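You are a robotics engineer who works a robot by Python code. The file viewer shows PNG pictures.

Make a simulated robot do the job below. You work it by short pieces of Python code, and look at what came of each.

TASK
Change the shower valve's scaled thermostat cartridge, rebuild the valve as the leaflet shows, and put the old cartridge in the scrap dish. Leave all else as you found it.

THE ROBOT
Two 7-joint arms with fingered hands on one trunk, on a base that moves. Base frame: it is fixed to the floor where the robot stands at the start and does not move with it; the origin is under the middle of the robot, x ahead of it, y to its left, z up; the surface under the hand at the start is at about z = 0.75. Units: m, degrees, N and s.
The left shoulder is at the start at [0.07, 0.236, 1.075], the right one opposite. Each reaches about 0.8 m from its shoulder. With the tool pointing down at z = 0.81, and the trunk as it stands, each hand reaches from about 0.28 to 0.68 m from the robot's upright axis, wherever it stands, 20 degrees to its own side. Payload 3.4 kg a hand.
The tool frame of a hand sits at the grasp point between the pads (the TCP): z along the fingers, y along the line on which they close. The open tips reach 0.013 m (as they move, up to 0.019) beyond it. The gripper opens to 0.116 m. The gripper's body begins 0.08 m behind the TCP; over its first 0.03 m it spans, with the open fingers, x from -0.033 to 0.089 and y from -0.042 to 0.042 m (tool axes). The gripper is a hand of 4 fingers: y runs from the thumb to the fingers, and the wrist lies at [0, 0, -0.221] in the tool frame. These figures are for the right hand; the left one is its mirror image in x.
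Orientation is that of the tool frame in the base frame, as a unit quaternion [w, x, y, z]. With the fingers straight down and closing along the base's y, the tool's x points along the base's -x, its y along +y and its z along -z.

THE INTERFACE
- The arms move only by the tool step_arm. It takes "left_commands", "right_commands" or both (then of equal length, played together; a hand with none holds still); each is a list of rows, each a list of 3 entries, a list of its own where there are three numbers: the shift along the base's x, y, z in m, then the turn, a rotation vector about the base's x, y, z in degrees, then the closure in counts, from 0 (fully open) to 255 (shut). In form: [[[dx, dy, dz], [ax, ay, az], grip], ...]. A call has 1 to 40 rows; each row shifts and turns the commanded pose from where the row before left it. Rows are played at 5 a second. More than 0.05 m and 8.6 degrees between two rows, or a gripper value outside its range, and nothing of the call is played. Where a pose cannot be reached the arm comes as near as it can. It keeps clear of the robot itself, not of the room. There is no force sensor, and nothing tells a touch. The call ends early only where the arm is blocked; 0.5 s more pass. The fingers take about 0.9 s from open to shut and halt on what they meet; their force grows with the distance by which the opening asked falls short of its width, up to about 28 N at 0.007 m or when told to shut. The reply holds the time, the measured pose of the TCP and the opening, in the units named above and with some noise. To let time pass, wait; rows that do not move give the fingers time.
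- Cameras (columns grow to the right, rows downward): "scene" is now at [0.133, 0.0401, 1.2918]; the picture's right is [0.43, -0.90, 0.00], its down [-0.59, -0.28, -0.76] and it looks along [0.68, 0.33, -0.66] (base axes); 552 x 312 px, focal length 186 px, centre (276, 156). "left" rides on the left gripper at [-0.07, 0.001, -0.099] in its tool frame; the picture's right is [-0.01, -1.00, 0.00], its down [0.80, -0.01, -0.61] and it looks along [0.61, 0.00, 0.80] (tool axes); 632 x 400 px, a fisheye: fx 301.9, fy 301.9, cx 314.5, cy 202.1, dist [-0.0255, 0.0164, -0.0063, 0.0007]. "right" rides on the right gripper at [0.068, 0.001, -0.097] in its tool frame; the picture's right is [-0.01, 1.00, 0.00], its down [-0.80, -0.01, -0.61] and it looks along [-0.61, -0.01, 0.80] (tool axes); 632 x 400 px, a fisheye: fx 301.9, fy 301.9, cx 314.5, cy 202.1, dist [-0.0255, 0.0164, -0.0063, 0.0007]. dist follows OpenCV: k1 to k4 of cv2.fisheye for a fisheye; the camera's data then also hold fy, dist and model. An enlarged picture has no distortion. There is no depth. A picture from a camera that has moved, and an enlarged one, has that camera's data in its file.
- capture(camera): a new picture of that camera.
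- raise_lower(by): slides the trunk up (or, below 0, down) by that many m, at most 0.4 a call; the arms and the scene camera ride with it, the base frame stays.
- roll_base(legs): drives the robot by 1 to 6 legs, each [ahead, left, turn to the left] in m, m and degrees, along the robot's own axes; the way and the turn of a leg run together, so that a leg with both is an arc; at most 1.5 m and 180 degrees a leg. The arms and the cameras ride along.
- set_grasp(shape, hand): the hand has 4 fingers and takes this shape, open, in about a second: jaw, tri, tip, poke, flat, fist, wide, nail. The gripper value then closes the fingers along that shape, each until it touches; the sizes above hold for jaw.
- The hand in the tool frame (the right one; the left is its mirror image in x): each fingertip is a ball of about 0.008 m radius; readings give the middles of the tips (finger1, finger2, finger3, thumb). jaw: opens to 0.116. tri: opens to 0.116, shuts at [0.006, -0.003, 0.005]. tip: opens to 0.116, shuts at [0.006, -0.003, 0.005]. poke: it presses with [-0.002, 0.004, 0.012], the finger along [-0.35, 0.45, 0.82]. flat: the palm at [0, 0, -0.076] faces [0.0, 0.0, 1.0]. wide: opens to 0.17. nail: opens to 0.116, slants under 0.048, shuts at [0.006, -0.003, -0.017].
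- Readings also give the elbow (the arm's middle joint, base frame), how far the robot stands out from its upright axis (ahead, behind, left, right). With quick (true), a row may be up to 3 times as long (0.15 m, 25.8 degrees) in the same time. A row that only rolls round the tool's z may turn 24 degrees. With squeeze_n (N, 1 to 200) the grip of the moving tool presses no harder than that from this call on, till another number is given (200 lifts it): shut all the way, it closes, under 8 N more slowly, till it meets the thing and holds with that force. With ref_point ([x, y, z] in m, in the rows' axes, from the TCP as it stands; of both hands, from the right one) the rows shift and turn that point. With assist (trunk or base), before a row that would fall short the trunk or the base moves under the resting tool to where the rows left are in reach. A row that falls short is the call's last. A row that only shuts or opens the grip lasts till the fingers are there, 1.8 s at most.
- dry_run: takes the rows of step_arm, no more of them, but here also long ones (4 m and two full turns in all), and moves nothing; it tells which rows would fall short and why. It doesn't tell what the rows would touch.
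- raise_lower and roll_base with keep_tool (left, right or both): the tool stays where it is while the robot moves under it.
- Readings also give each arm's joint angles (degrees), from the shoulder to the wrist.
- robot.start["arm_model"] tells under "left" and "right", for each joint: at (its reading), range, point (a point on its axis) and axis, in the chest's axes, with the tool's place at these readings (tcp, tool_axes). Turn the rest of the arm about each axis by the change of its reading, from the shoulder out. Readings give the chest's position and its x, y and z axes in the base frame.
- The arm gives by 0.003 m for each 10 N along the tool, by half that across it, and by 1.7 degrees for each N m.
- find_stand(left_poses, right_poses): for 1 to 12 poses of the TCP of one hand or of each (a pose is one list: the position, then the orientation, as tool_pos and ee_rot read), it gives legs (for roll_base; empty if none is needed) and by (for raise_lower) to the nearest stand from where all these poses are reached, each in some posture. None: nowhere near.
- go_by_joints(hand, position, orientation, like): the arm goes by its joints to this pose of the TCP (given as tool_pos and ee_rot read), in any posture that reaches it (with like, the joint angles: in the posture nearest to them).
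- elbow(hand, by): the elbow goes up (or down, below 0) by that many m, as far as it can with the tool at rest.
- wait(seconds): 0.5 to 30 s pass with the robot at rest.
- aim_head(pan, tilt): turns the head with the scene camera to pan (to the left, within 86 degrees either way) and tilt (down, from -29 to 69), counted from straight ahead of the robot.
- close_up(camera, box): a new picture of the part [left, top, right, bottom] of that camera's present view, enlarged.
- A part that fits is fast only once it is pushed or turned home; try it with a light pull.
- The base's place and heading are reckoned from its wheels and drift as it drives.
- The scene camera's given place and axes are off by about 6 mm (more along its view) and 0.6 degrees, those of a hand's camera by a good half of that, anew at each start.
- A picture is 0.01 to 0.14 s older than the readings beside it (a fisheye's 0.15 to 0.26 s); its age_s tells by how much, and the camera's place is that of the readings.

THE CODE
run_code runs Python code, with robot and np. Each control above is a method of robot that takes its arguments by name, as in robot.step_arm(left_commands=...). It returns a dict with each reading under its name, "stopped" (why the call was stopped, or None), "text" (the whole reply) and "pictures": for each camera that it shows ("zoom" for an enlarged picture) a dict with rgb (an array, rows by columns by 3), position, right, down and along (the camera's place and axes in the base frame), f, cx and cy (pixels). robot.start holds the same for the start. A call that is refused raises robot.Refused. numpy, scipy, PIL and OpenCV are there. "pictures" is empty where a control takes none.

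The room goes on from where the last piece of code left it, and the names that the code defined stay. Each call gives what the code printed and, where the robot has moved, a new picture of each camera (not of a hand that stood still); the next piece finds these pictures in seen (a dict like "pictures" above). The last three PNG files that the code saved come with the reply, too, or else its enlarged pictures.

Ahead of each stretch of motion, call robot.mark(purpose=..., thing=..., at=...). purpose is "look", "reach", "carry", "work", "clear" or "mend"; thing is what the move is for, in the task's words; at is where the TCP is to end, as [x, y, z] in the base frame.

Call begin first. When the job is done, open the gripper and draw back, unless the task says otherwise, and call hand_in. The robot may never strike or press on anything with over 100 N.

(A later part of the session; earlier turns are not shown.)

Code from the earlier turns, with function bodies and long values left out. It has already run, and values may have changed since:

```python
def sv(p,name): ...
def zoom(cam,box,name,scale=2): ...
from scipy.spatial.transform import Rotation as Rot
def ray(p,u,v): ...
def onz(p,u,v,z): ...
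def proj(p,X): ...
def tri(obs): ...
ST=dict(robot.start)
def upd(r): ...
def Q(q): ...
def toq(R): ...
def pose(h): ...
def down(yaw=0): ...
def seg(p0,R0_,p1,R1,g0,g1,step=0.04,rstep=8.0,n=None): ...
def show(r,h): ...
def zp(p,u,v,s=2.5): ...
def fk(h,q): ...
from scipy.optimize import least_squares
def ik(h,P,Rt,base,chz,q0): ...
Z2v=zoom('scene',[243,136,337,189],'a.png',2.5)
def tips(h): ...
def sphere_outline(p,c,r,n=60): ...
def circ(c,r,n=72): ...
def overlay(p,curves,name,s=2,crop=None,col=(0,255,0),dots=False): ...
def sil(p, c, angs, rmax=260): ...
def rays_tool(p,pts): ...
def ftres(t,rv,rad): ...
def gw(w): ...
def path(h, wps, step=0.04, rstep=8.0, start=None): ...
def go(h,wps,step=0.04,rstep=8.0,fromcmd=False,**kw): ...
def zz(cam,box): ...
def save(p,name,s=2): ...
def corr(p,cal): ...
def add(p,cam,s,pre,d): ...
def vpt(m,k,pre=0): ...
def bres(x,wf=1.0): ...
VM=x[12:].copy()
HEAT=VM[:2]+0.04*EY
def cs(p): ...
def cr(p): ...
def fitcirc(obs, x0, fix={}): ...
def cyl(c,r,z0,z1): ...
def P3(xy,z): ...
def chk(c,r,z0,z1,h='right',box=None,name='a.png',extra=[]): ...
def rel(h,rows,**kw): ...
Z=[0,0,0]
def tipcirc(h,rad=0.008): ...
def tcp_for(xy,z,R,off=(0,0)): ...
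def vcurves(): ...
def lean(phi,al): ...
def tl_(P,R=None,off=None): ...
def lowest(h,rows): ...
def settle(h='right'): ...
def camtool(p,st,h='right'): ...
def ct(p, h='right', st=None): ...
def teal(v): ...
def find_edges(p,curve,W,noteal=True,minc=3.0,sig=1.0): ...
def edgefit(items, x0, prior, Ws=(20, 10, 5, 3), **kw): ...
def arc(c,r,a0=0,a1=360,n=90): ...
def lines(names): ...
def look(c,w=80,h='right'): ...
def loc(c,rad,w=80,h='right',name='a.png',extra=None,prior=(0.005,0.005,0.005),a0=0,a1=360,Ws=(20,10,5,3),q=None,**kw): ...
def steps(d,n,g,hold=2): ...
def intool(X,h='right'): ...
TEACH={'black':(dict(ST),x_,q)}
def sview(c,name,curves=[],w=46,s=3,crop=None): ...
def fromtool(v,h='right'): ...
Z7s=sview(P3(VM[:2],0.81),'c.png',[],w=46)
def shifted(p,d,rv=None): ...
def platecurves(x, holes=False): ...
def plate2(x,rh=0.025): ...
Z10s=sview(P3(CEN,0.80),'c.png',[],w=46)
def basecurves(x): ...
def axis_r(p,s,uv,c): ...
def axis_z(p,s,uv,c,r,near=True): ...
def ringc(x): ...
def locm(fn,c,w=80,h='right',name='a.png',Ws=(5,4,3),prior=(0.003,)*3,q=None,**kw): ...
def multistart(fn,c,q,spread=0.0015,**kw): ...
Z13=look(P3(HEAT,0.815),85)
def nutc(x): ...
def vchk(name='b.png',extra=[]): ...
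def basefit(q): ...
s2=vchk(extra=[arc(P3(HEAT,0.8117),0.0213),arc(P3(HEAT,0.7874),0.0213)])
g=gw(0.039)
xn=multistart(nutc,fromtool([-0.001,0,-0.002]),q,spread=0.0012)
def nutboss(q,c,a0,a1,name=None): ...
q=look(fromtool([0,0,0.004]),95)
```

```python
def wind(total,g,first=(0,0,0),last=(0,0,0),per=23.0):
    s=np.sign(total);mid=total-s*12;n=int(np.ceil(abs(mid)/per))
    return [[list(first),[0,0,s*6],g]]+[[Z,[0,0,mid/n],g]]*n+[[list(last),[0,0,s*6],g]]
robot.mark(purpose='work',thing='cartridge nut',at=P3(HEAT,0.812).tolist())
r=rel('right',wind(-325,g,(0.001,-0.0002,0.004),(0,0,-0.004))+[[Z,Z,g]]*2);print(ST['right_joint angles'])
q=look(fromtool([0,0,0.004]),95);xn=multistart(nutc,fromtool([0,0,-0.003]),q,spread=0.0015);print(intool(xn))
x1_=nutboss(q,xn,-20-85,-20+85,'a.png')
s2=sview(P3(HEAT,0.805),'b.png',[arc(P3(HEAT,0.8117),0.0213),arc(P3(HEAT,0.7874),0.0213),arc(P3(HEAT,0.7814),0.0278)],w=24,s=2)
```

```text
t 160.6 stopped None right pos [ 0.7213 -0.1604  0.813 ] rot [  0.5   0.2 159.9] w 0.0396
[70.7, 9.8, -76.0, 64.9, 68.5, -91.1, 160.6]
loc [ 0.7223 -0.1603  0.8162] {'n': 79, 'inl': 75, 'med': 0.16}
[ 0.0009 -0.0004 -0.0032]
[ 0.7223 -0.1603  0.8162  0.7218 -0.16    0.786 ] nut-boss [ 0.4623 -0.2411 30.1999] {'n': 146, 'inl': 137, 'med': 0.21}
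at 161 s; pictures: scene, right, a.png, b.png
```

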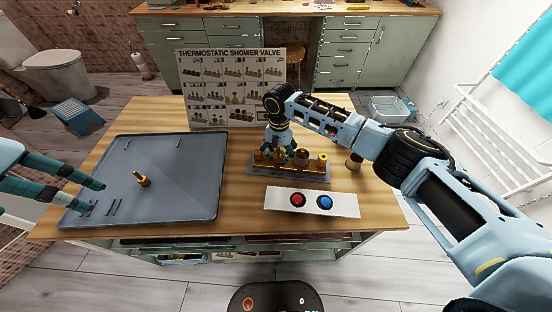

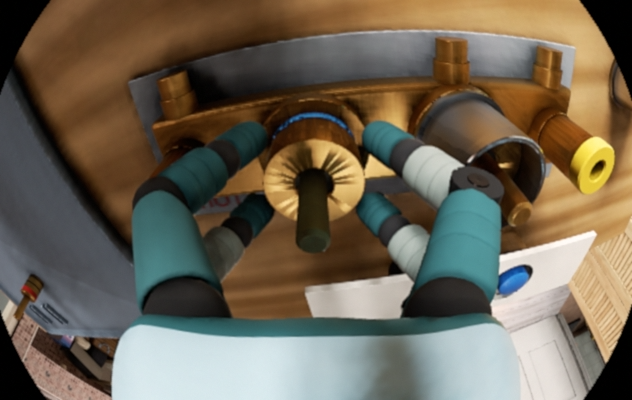

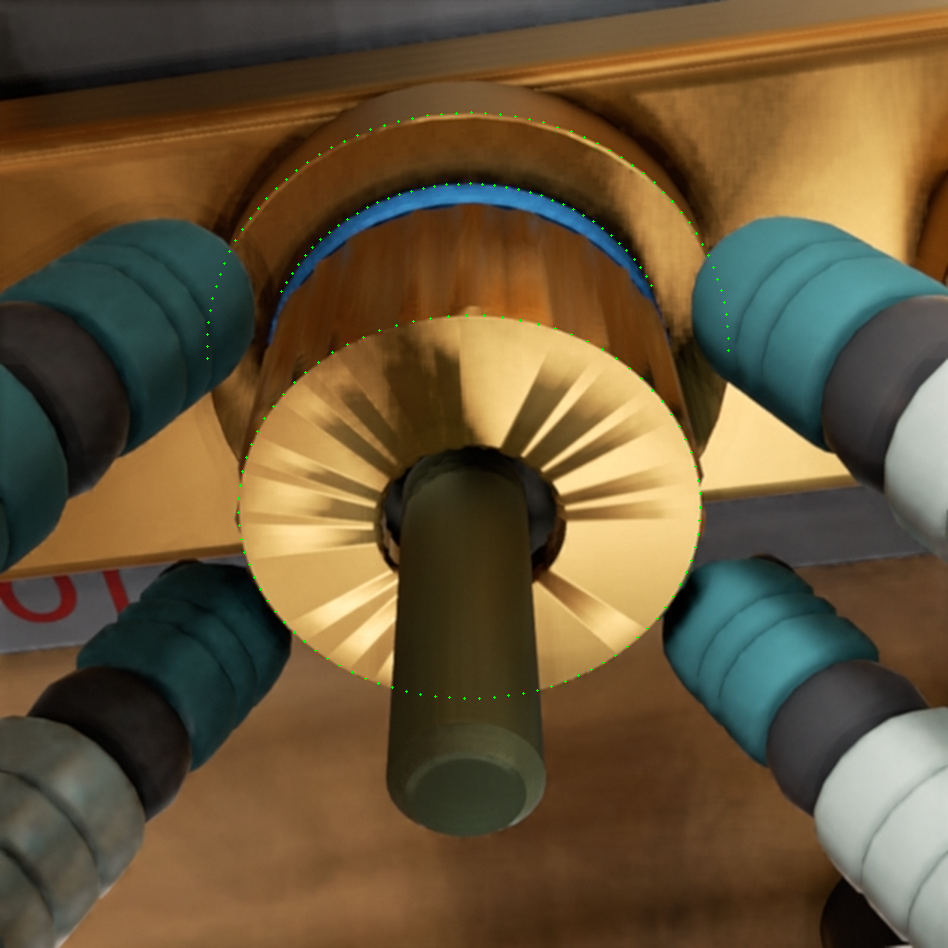

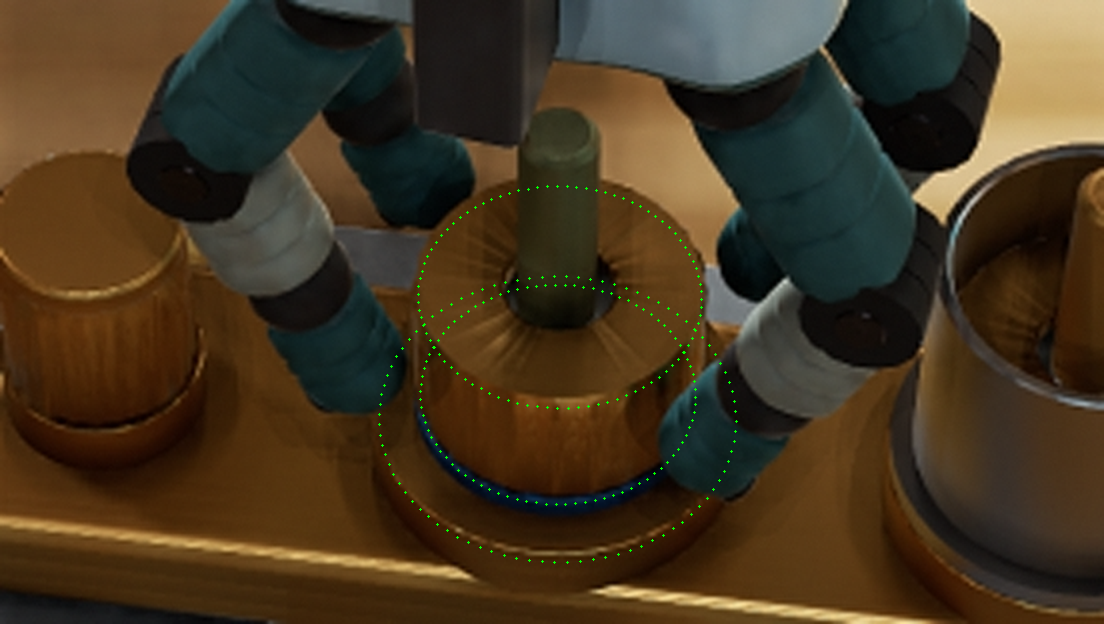

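```python
p,R=pose('right');d=R.apply([0.0005,-0.0003,0])
r=rel('right',[[d.tolist(),Z,g],[Z,Z,255],[Z,Z,255]],squeeze_n=16);print(np.array(ST['right_fingertips']));c=tipcirc('right')
z0=ST['right_tool_pos'][2];TURN=315
def turn(ang,dz=0.0,per=18.0):
    t=tips('right');s=least_squares(lambda y:np.linalg.norm(t[:,:2]-y[:2],axis=1)-y[2],[*t[:,:2].mean(0),0.02])
    off=s.x[:2]-pose('right')[0][:2];off=off*0.7 if np.linalg.norm(off)>0.0008 else off*0
    if np.linalg.norm(off)>0 or dz: per=8.0
    n=int(np.ceil(abs(ang)/per))
    kw=dict(ref_point=[off[0],off[1],0]) if np.linalg.norm(off)>0 else {}
    print('off',off);return rel('right',[[[0,0,dz/n],[0,0,ang/n],255]]*n,**kw)
for k,dz in enumerate((0.003,0.0,0.0005,0.0)):
    r=turn(80,dz);TURN+=80;print('turned',TURN,'rise',round(ST['right_tool_pos'][2]-z0,4),ST['right_joint angles'][6])
    if ST['right_tool_pos'][2]-z0>0.0025: break
q=look(fromtool([0,0,0.004]),95);save(q,'a.png',1.5);s2=vchk();print(basefit(s2))
```

```text
t 162.1 stopped None right pos [ 0.722  -0.1597  0.8118] rot [  0.5   0.2 160. ] w 0.0248
[[ 0.0189  0.0186  0.004 ]
 [-0.0192  0.0211  0.0039]
 [-0.0194 -0.0197  0.0044]
 [ 0.0195 -0.0175  0.0033]]
tips centre [ 0.7207 -0.1597] r 0.0193 res [-0.2  0.1 -0.1  0.1] z [0.8078 0.8081 0.8074 0.8083]
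off [-0.0009  0.    ]
t 164.6 stopped None right pos [ 0.721  -0.1592  0.8123] rot [  -0.4   -0.1 -120.2] w 0.0244
turned 395 rise 0.0005 81.6
off [-0.0002 -0.0007]
t 167.1 stopped None right pos [ 0.7198 -0.1593  0.8138] rot [ -0.1   0.1 -40.1] w 0.0243
turned 475 rise 0.002 2.8
off [ 0.0008 -0.0003]
t 169.8 stopped None right pos [ 0.7206 -0.1592  0.8136] rot [ 0.   0.  40.1] w 0.0235
turned 555 rise 0.0018 -77.3
off [0.0005 0.0007]
t 172.4 stopped None right pos [ 0.7221 -0.162   0.8133] rot [  0.3   0.1 120. ] w 0.0234
turned 635 rise 0.0015 -157.1
(array([0.3, 0.5]), np.float64(-0.47), {'n': 206, 'inl': 205, 'med': 0.29})
at 172 s; pictures: scene, right, a.png, b.png
```

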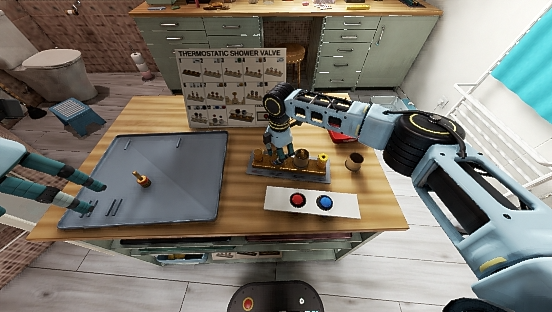

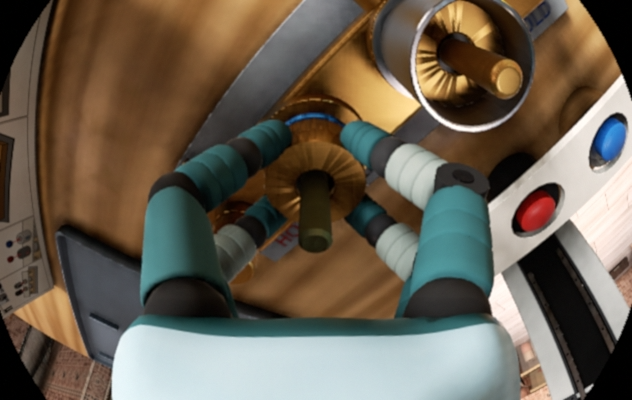

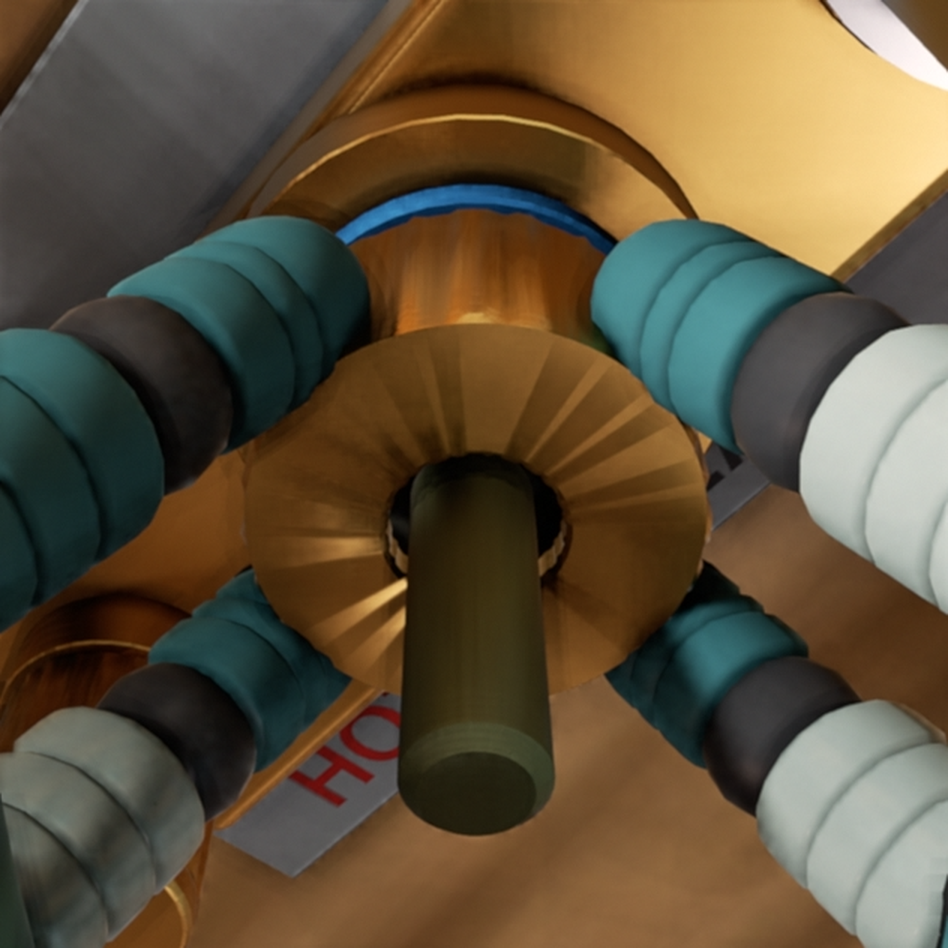

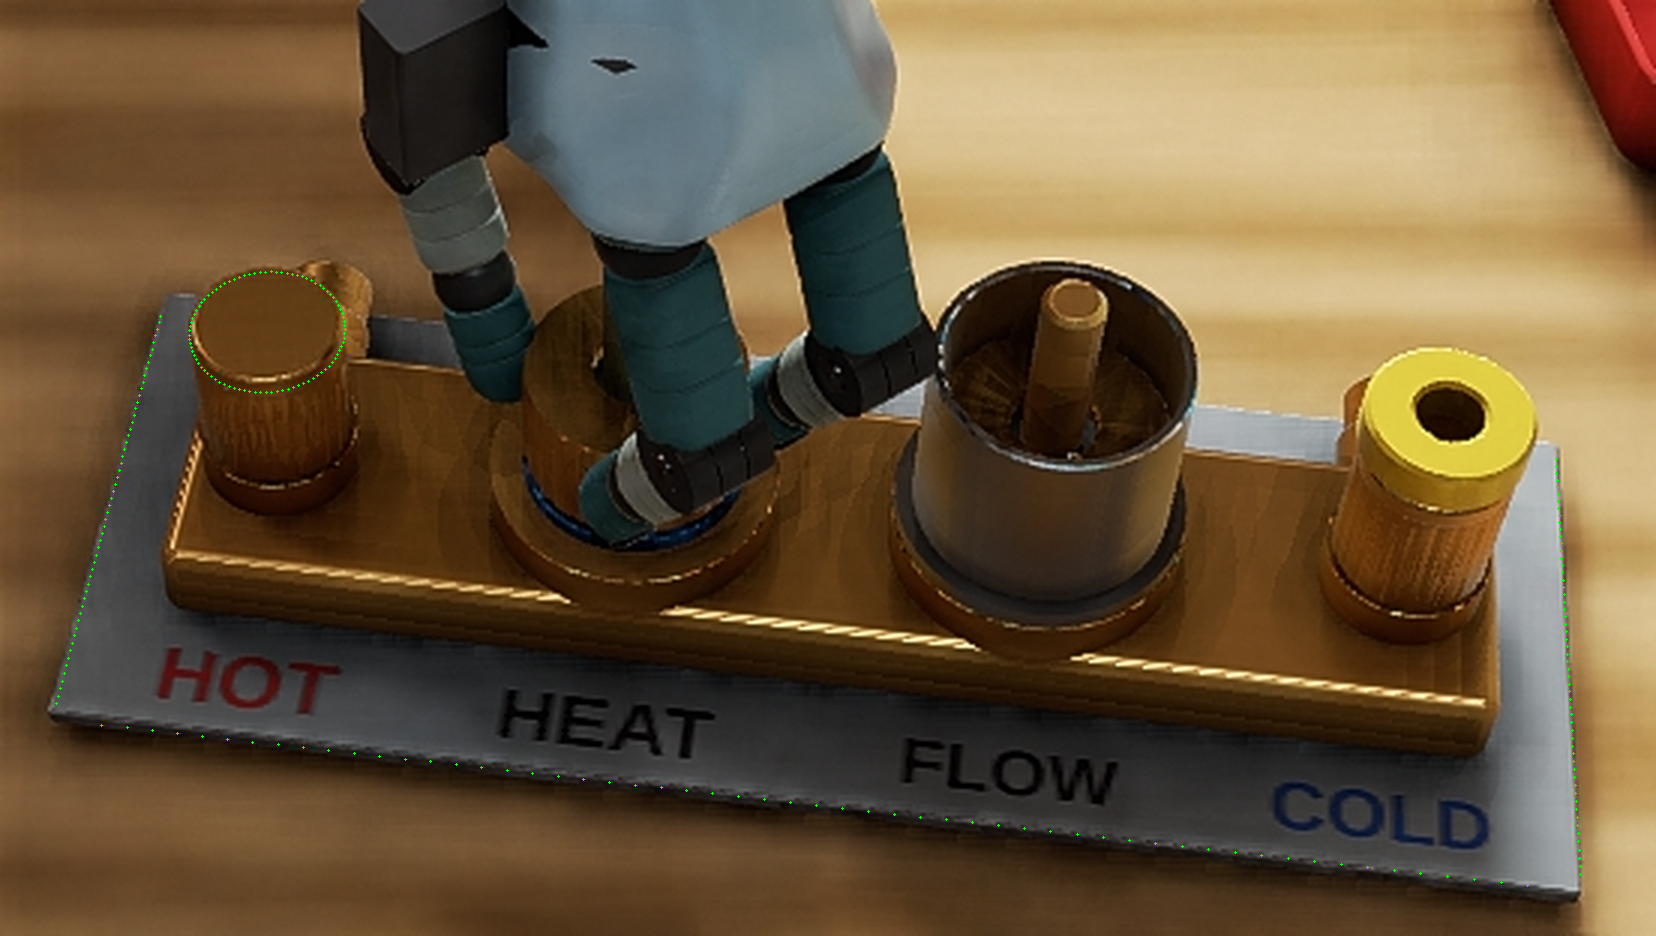

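```python
r=rel('right',steps([-0.0005,0.0005,0.003],2,255,2))
q=look(fromtool([0,0,0.004]),95);save(q,'a.png',1.5)
```

```text
t 173.9 stopped None right pos [ 0.7222 -0.162   0.8137] rot [  0.1   0.1 119.8] w 0.0237
at 174 s; pictures: scene, a.png
```

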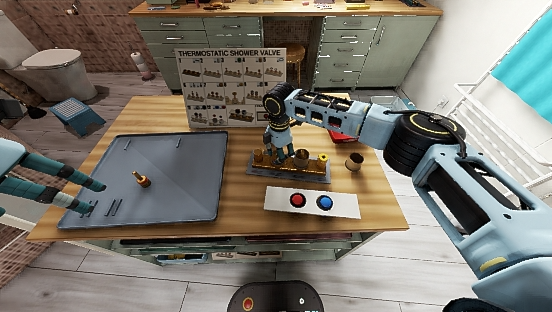

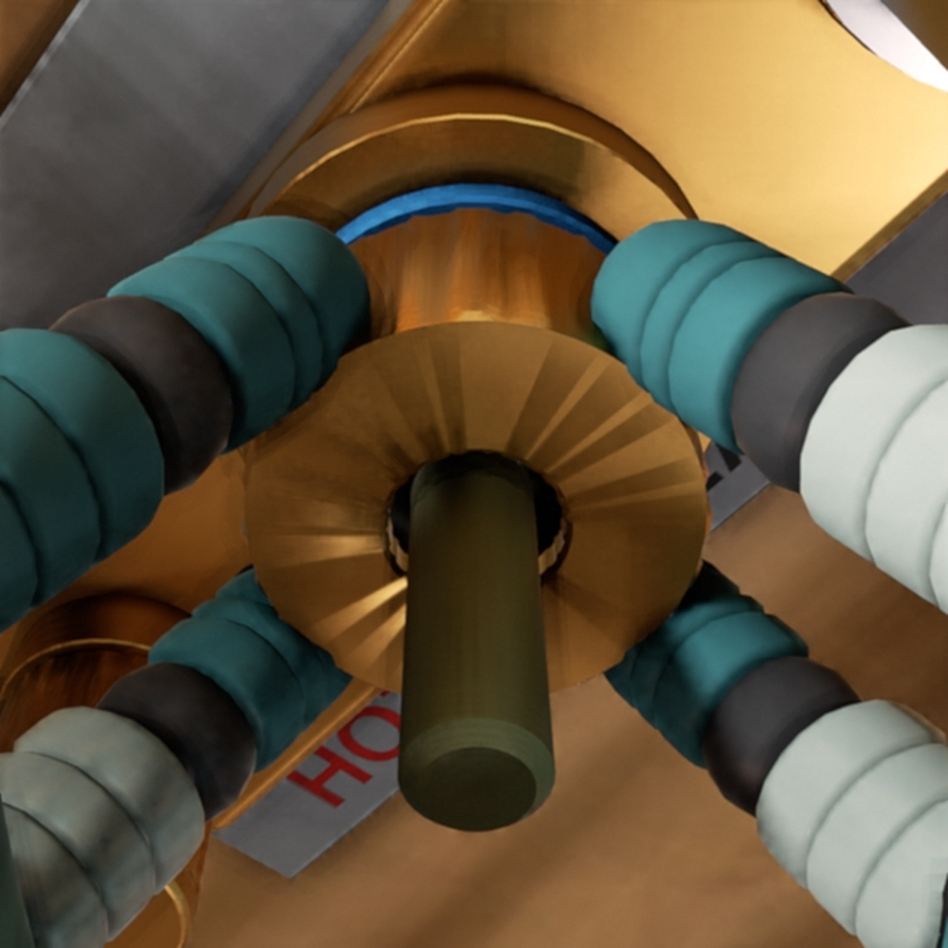

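```python
g=gw(0.039)
r=rel('right',steps([0,0,-0.0048],2,255,0)+[[Z,Z,g]]+wind(-323,g,(0,0,0.003),(0,0,-0.003))+[[Z,Z,g]]*2);print(ST['right_joint angles'])
q=look(fromtool([0,0,0.004]),95);xn=multistart(nutc,fromtool([0,0,-0.003]),q,spread=0.0015);print(intool(xn))
x1_=nutboss(q,xn,-20-85,-20+85,'a.png')
s2=sview(P3(HEAT,0.805),'b.png',[arc(P3(HEAT,0.8117),0.0213),arc(P3(HEAT,0.7874),0.0213),arc(P3(HEAT,0.7814),0.0278)],w=24,s=2)
```

```text
t 178.8 stopped None right pos [ 0.721  -0.1602  0.815 ] rot [  0.3  -0.  156.9] w 0.0407
[68.7, 9.4, -73.1, 64.9, 65.6, -92.3, 163.0]
loc [ 0.7221 -0.1602  0.8176] {'n': 80, 'inl': 76, 'med': 0.18}
[ 0.001  -0.0004 -0.0026]
[ 0.7221 -0.1602  0.8176  0.7217 -0.16    0.7865] nut-boss [ 0.3547 -0.2763 31.0666] {'n': 151, 'inl': 136, 'med': 0.21}
at 179 s; pictures: scene, right, a.png, b.png
```

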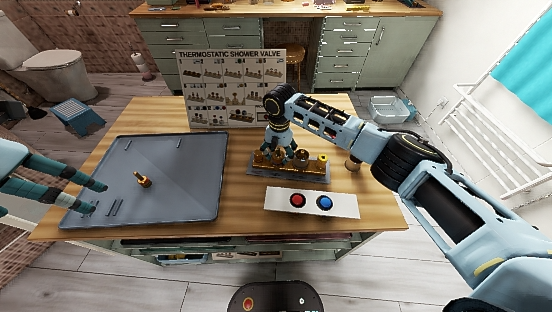

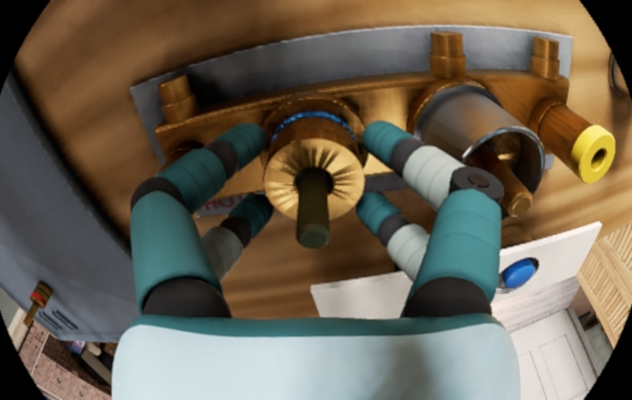

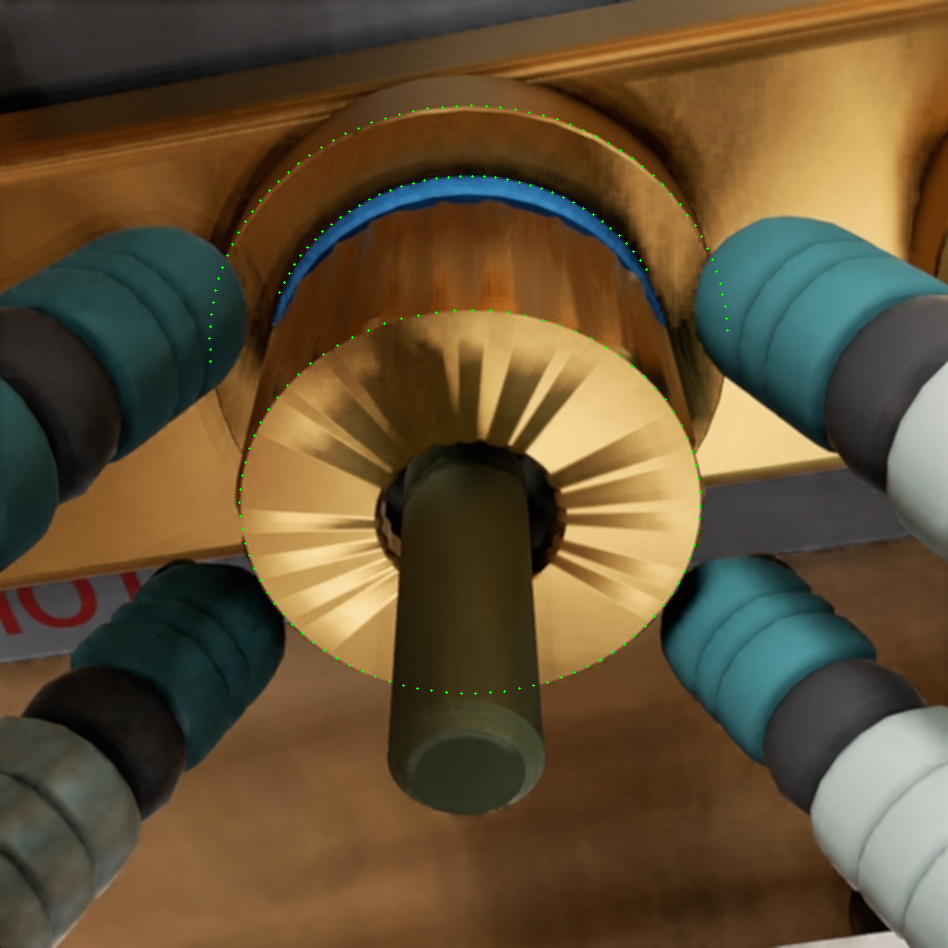

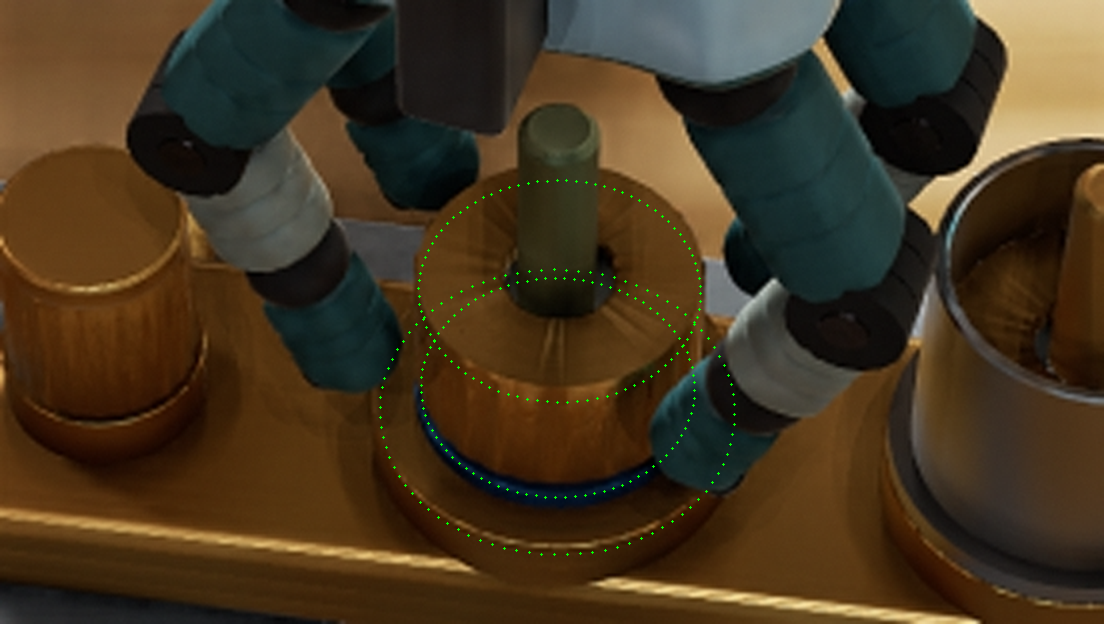

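```python
r=rel('right',[[[0,0,-0.001],Z,g],[Z,Z,255],[Z,Z,255]],squeeze_n=16);print(np.array(ST['right_fingertips']));c=tipcirc('right')
z0=ST['right_tool_pos'][2]
for k,dz in enumerate((0.0045,0.0,0.0005,0.0)):
    r=turn(80,dz);TURN+=80;print('turned',TURN,'rise',round(ST['right_tool_pos'][2]-z0,4),ST['right_joint angles'][6])
    if ST['right_tool_pos'][2]-z0>0.003: break
q=look(fromtool([0,0,0.004]),95);save(q,'a.png',1.5);s2=vchk();print(basefit(s2))
```

```text
t 180.2 stopped None right pos [ 0.7216 -0.1605  0.8126] rot [  0.3  -0.  156.9] w 0.0279
[[ 0.0188  0.0192  0.0042]
 [-0.0191  0.0202  0.0038]
 [-0.0189 -0.0212  0.0049]
 [ 0.0199 -0.0197  0.0047]]
tips centre [ 0.7214 -0.1598] r 0.0198 res [-0.1  0.1 -0.1  0.1] z [0.8083 0.8089 0.8078 0.8078]
off [-0.  0.]
t 182.8 stopped None right pos [ 0.7226 -0.1594  0.816 ] rot [  -0.4    0.  -123. ] w 0.0263
turned 715 rise 0.0034 84.0
(array([0.4, 0.5]), np.float64(-0.45), {'n': 207, 'inl': 207, 'med': 0.26})
at 183 s; pictures: scene, right, a.png, b.png
```

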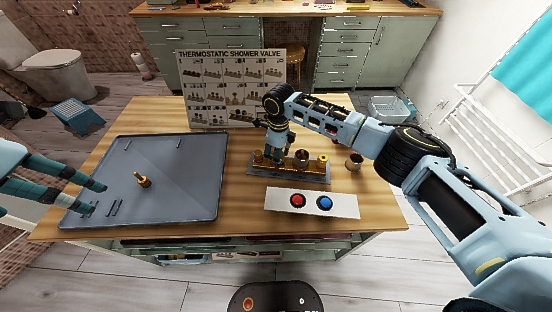

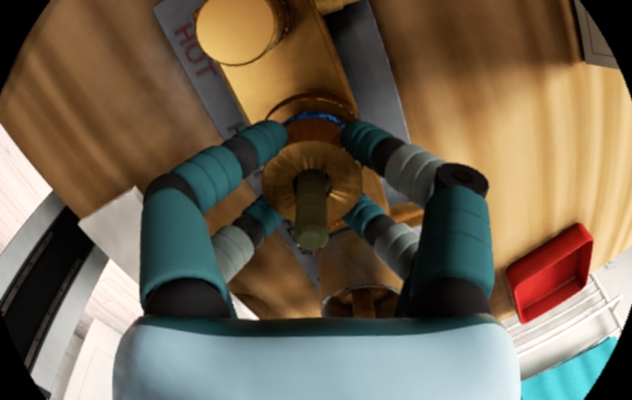

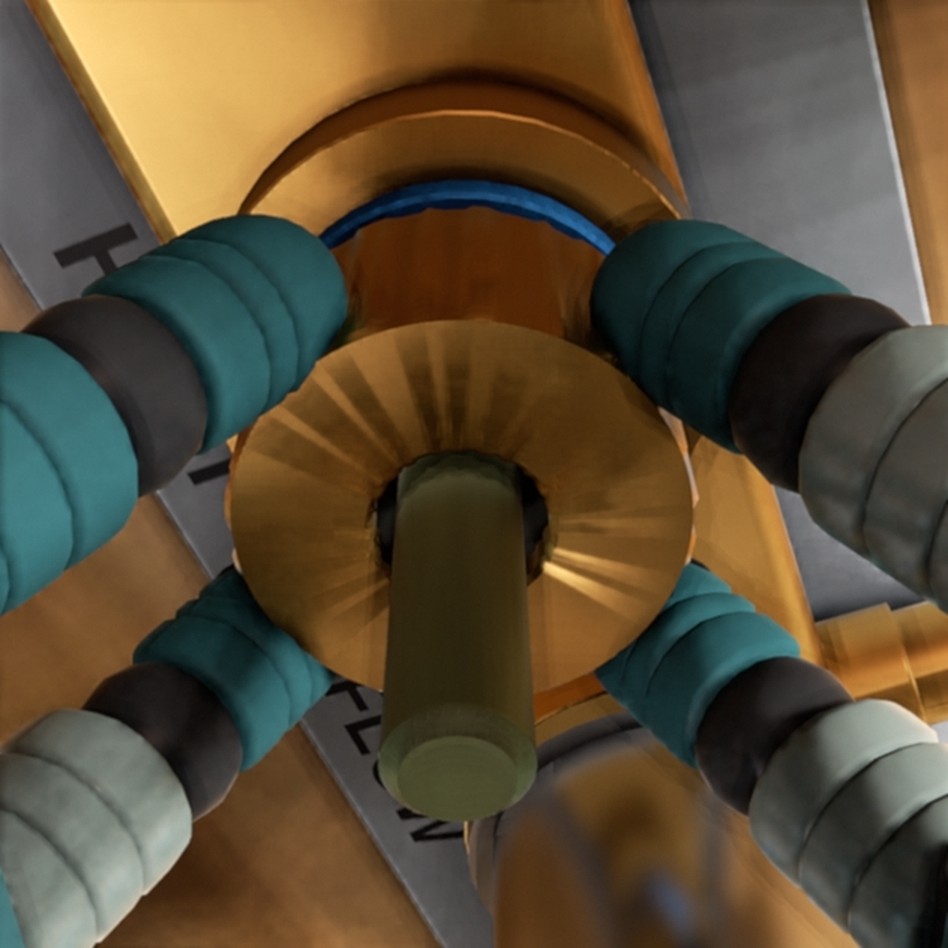

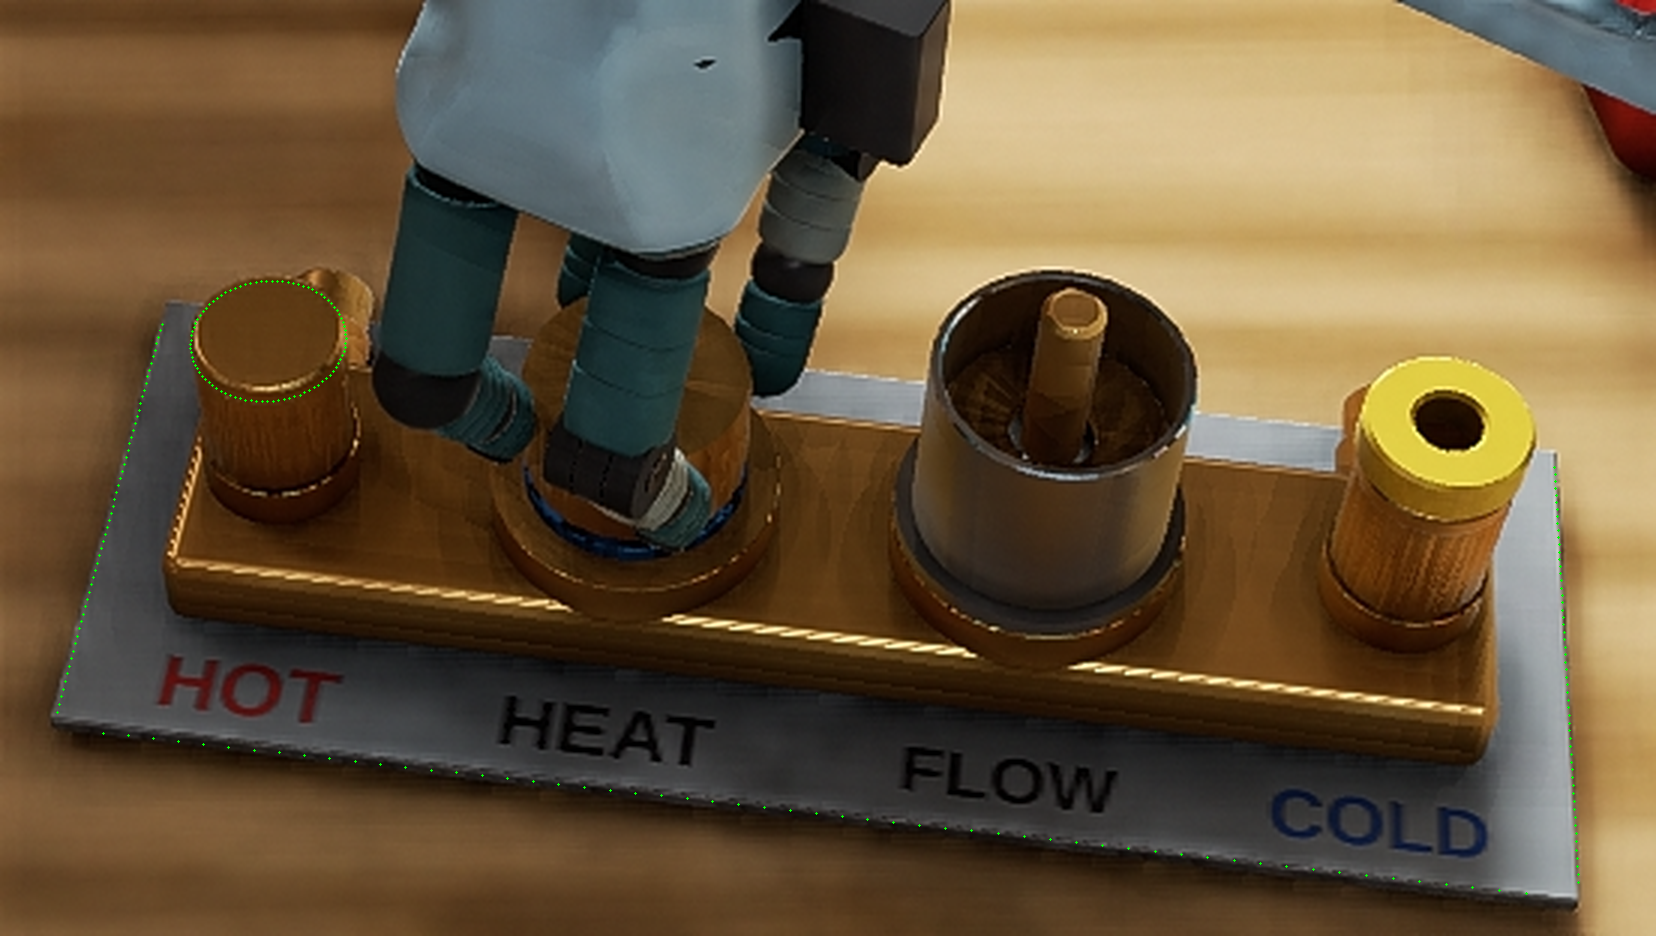

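```python
import inspect
print(ST['text'])
p,R=pose('right');print(p)
ph=robot.capture(camera='right')['pictures']['right'];save(ph['rgb'],'a.png') if False else None
from PIL import Image
Image.fromarray(ph['rgb']).save('a.png')
q=look(P3(HEAT,0.80),80)
Image.fromarray(q['rgb']).save('b.png')
ps=robot.capture(camera='scene')['pictures']['scene']
Image.fromarray(ps['rgb']).resize((1104,624)).save('c.png')
print(TEACH['nut'] if not isinstance(TEACH['nut'],(tuple,list)) else [type(t) for t in TEACH['nut']])
```

```text
clock: 0.0
left_tool_pos: [0.2845, 0.3538, 0.9928]
left_ee_rot: [0.0, 0.0, 1.0, -0.002]
left_gripper_width: 0.1161
left_shape: jaw
left_fingertips: [[-0.0189, 0.066, 0.0041], [0.0194, 0.0663, 0.0052], [0.0191, -0.0661, 0.0058], [-0.0188, -0.0657, 0.0056]]
left_joint angles: [-65.9, 82.5, 98.9, 134.0, 111.9, -115.3, 131.2]
left_elbow: [0.0621, 0.5103, 1.0765]
right_tool_pos: [0.4747, -0.0136, 0.9331]
right_ee_rot: [0.001, 0.001, 1.0, -0.001]
right_gripper_width: 0.1159
right_shape: jaw
right_fingertips: [[0.019, 0.066, 0.0048], [-0.0185, 0.066, 0.0057], [-0.0189, -0.0661, 0.0048], [0.0186, -0.0658, 0.0047]]
right_joint angles: [78.2, 10.4, -60.6, 84.6, 74.3, -115.3, -22.4]
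right_elbow: [0.3441, -0.2641, 1.0331]
trunk travel left (down, up): [-0.582, 0.358]
robot x, y, heading: [0.0017, -0.0012, -0.1]
stands out: [0.521, 0.263, 0.577, 0.331]
chest position: [0.0035, 0.001, 1.0754]
chest axes: [[1.0, 0.0, -0.0022], [0.0, 1.0, -0.0014], [0.0022, 0.0014, 1.0]]
head pan, tilt: [25.5, 40.8]
[ 0.7226 -0.1594  0.816 ]
[<class 'dict'>, <class 'numpy.ndarray'>, <class 'dict'>]
at 183 s; pictures: a.png, b.png, c.png
```

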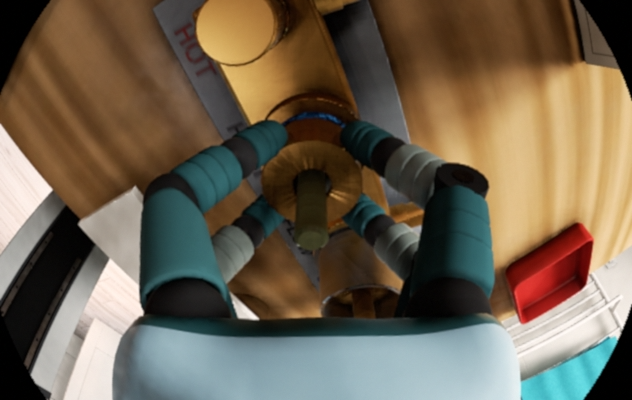

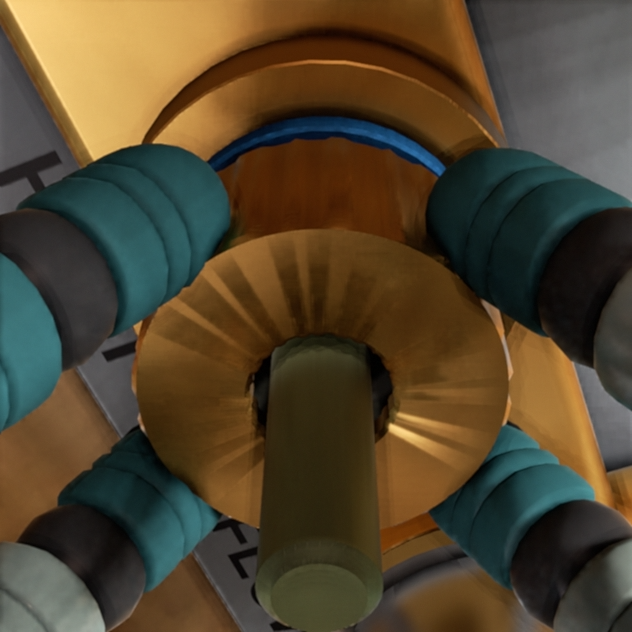

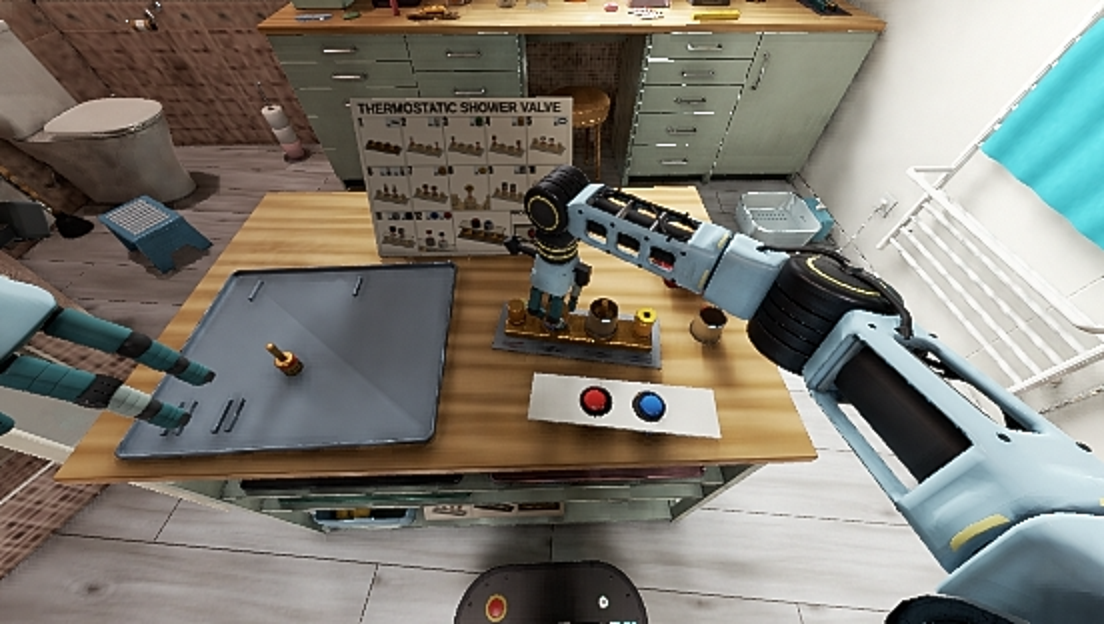

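```python
q=look(P3(HEAT,0.80),80)
print(ST['right_joint angles'],ST["right joints allow a turn about the tool's z of"])
x=nutboss(q,[0.7213,-0.1603,0.8155],20,95,'a.png')
robot.mark(purpose='work',thing='HEAT nut',at=[0.7226,-0.1594,0.817])
r=turn(80);TURN+=80
r=rel('right',[[Z,Z,255]]*2)
q=look(P3(HEAT,0.80),80)
x=nutboss(q,[0.7213,-0.1603,0.8155],100,175,'b.png')
print(TURN)
```

```text
[72.0, 9.9, -78.5, 64.6, 70.5, -89.8, 84.0] [90.0, -250.0]
[ 0.722  -0.1581  0.8197  0.7215 -0.1592  0.7859] nut-boss [ 0.5223  1.0731 33.8781] {'n': 156, 'inl': 144, 'med': 0.34}
off [-0.001   0.0004]
t 185.5 stopped None right pos [ 0.7204 -0.159   0.8157] rot [ -0.4   0.  -42.9] w 0.0263
t 186.5 stopped None right pos [ 0.7204 -0.159   0.8157] rot [ -0.4   0.  -42.9] w 0.0263
[ 0.72   -0.1594  0.8181  0.7194 -0.1598  0.787 ] nut-boss [ 0.5989  0.4002 31.0765] {'n': 131, 'inl': 115, 'med': 0.22}
795
at 187 s; pictures: scene, right, a.png, b.png
```

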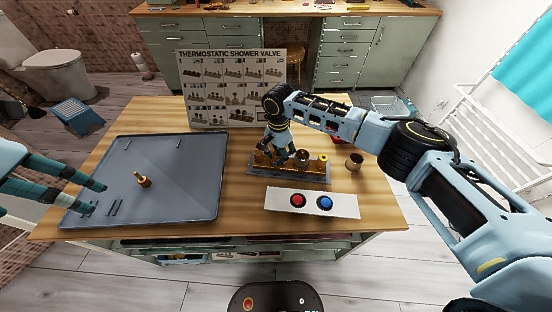

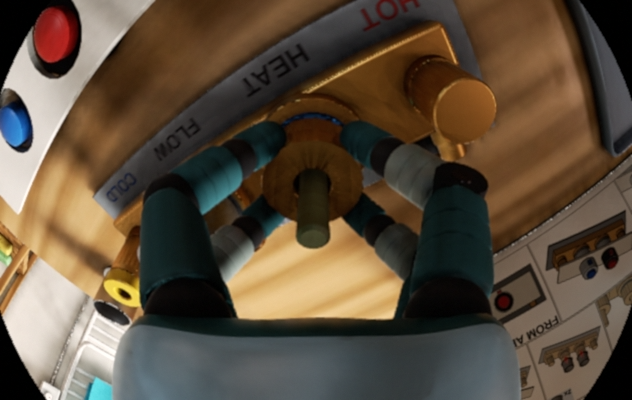

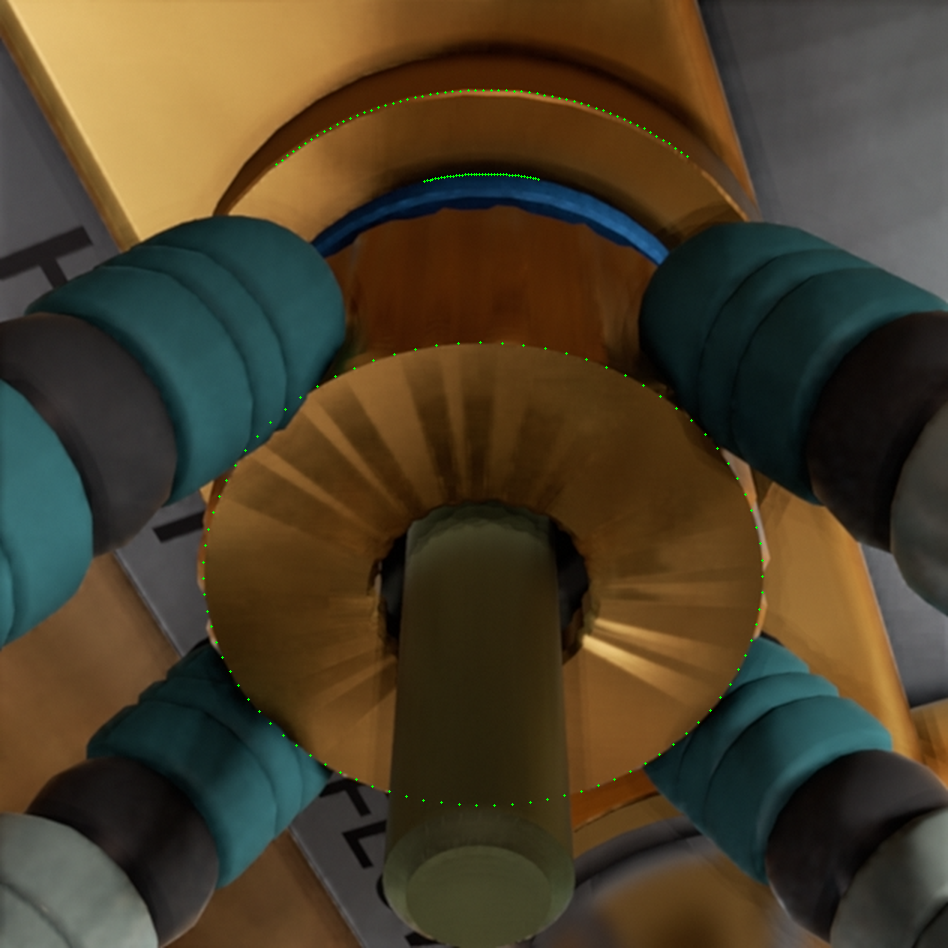

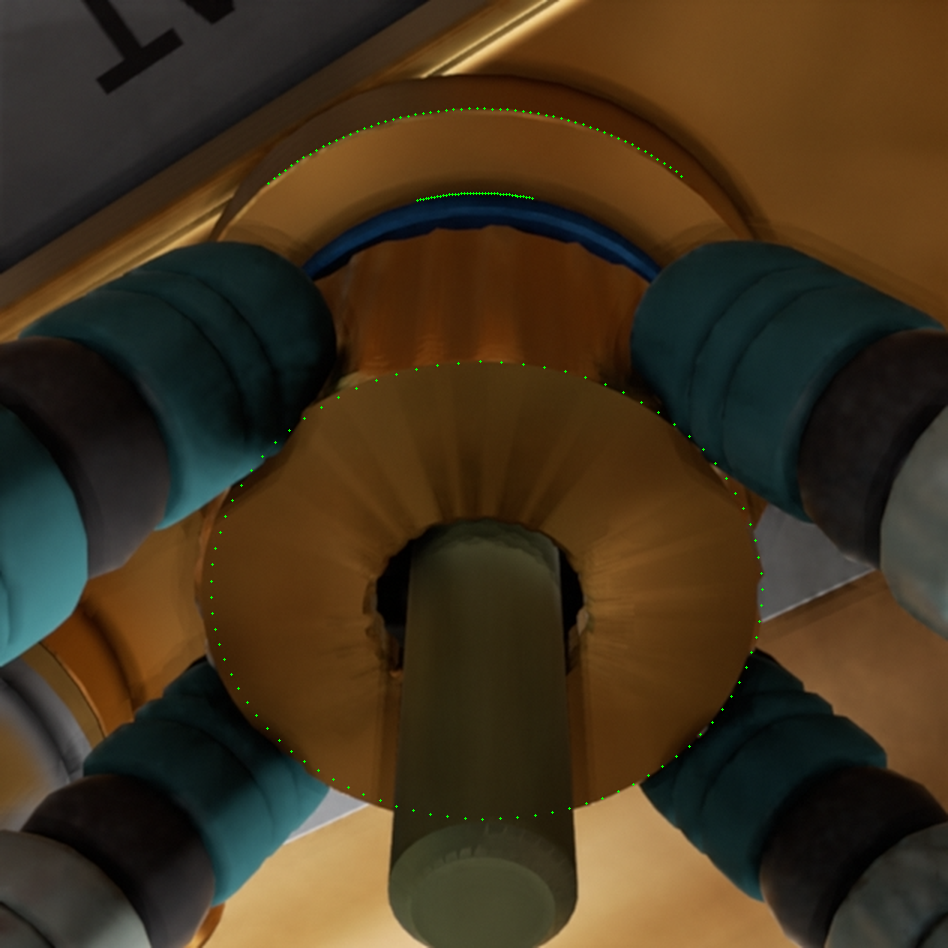

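```python
print(ST['right_joint angles'],ST["right joints allow a turn about the tool's z of"])
q_795=q;x795=x.copy()
r=turn(75,dz=0.0005);TURN+=75
r=turn(75,dz=0.0005);TURN+=75
r=rel('right',[[Z,Z,255]]*2)
q=look(P3(HEAT,0.80),80)
x=nutboss(q,[0.7213,-0.1603,0.8175],250,325,'b.png')
print(TURN,ST['right_joint angles'],ST["right joints allow a turn about the tool's z of"])
```

```text
[75.4, 10.4, -84.1, 65.0, 75.5, -87.0, 5.2] [170.0, -170.0]
off [-0.0001 -0.0009]
t 189.2 stopped None right pos [ 0.7189 -0.1589  0.8157] rot [ 0.   0.1 31.9] w 0.0263
off [0.0009 0.0001]
t 191.9 stopped None right pos [ 0.72   -0.1604  0.8157] rot [ -0.   -0.1 107.2] w 0.0258
t 193.0 stopped None right pos [ 0.72   -0.1604  0.8157] rot [ -0.   -0.  107.4] w 0.0258
[ 0.7212 -0.161   0.8198  0.7201 -0.1574  0.7786] nut-boss [ 1.117  -3.595  41.1938] {'n': 129, 'inl': 100, 'med': 0.4}
945 [79.6, 11.4, -90.5, 66.1, 81.6, -83.3, -144.2] [320.0, -20.0]
at 193 s; pictures: scene, right, b.png
```

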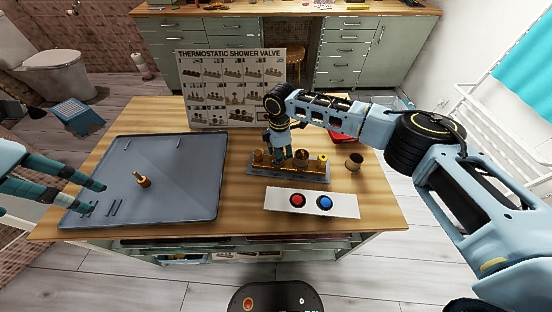

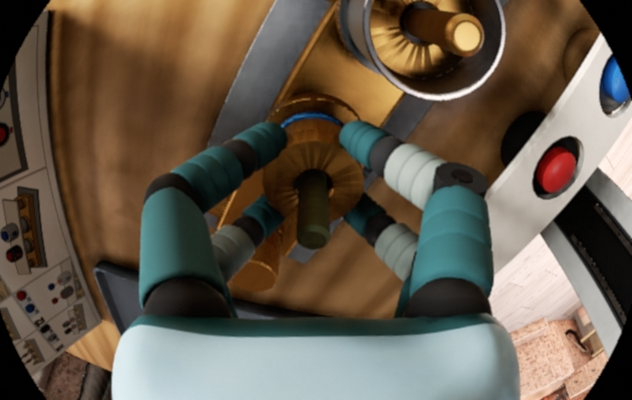

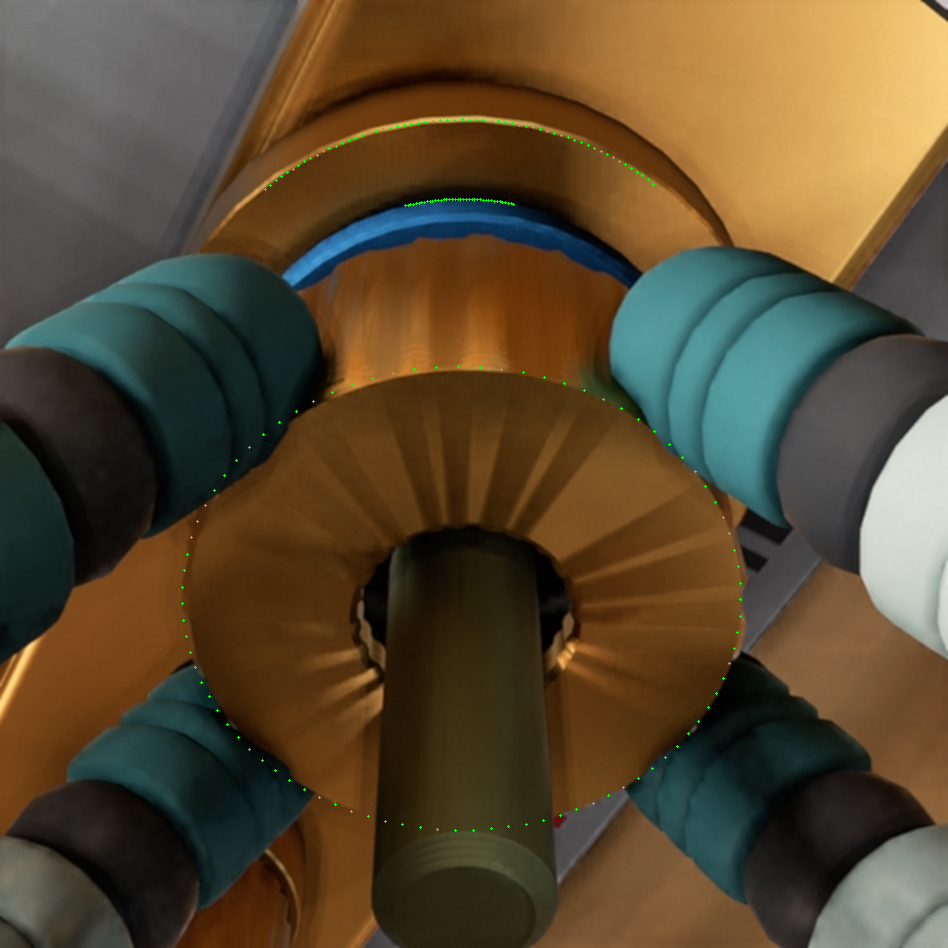

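```python
q_945=q
r=rel('right',[[[0,0,0.001],Z,255]]*3+[[Z,Z,255]]*2)
q=look(P3(HEAT,0.80),80)
Image.fromarray(np.hstack([q_945['rgb'],q['rgb']])).save('a.png')
```

```text
t 194.1 stopped None right pos [ 0.72   -0.1602  0.8162] rot [ -0.   -0.  107.5] w 0.0254
at 194 s; pictures: scene, a.png
```

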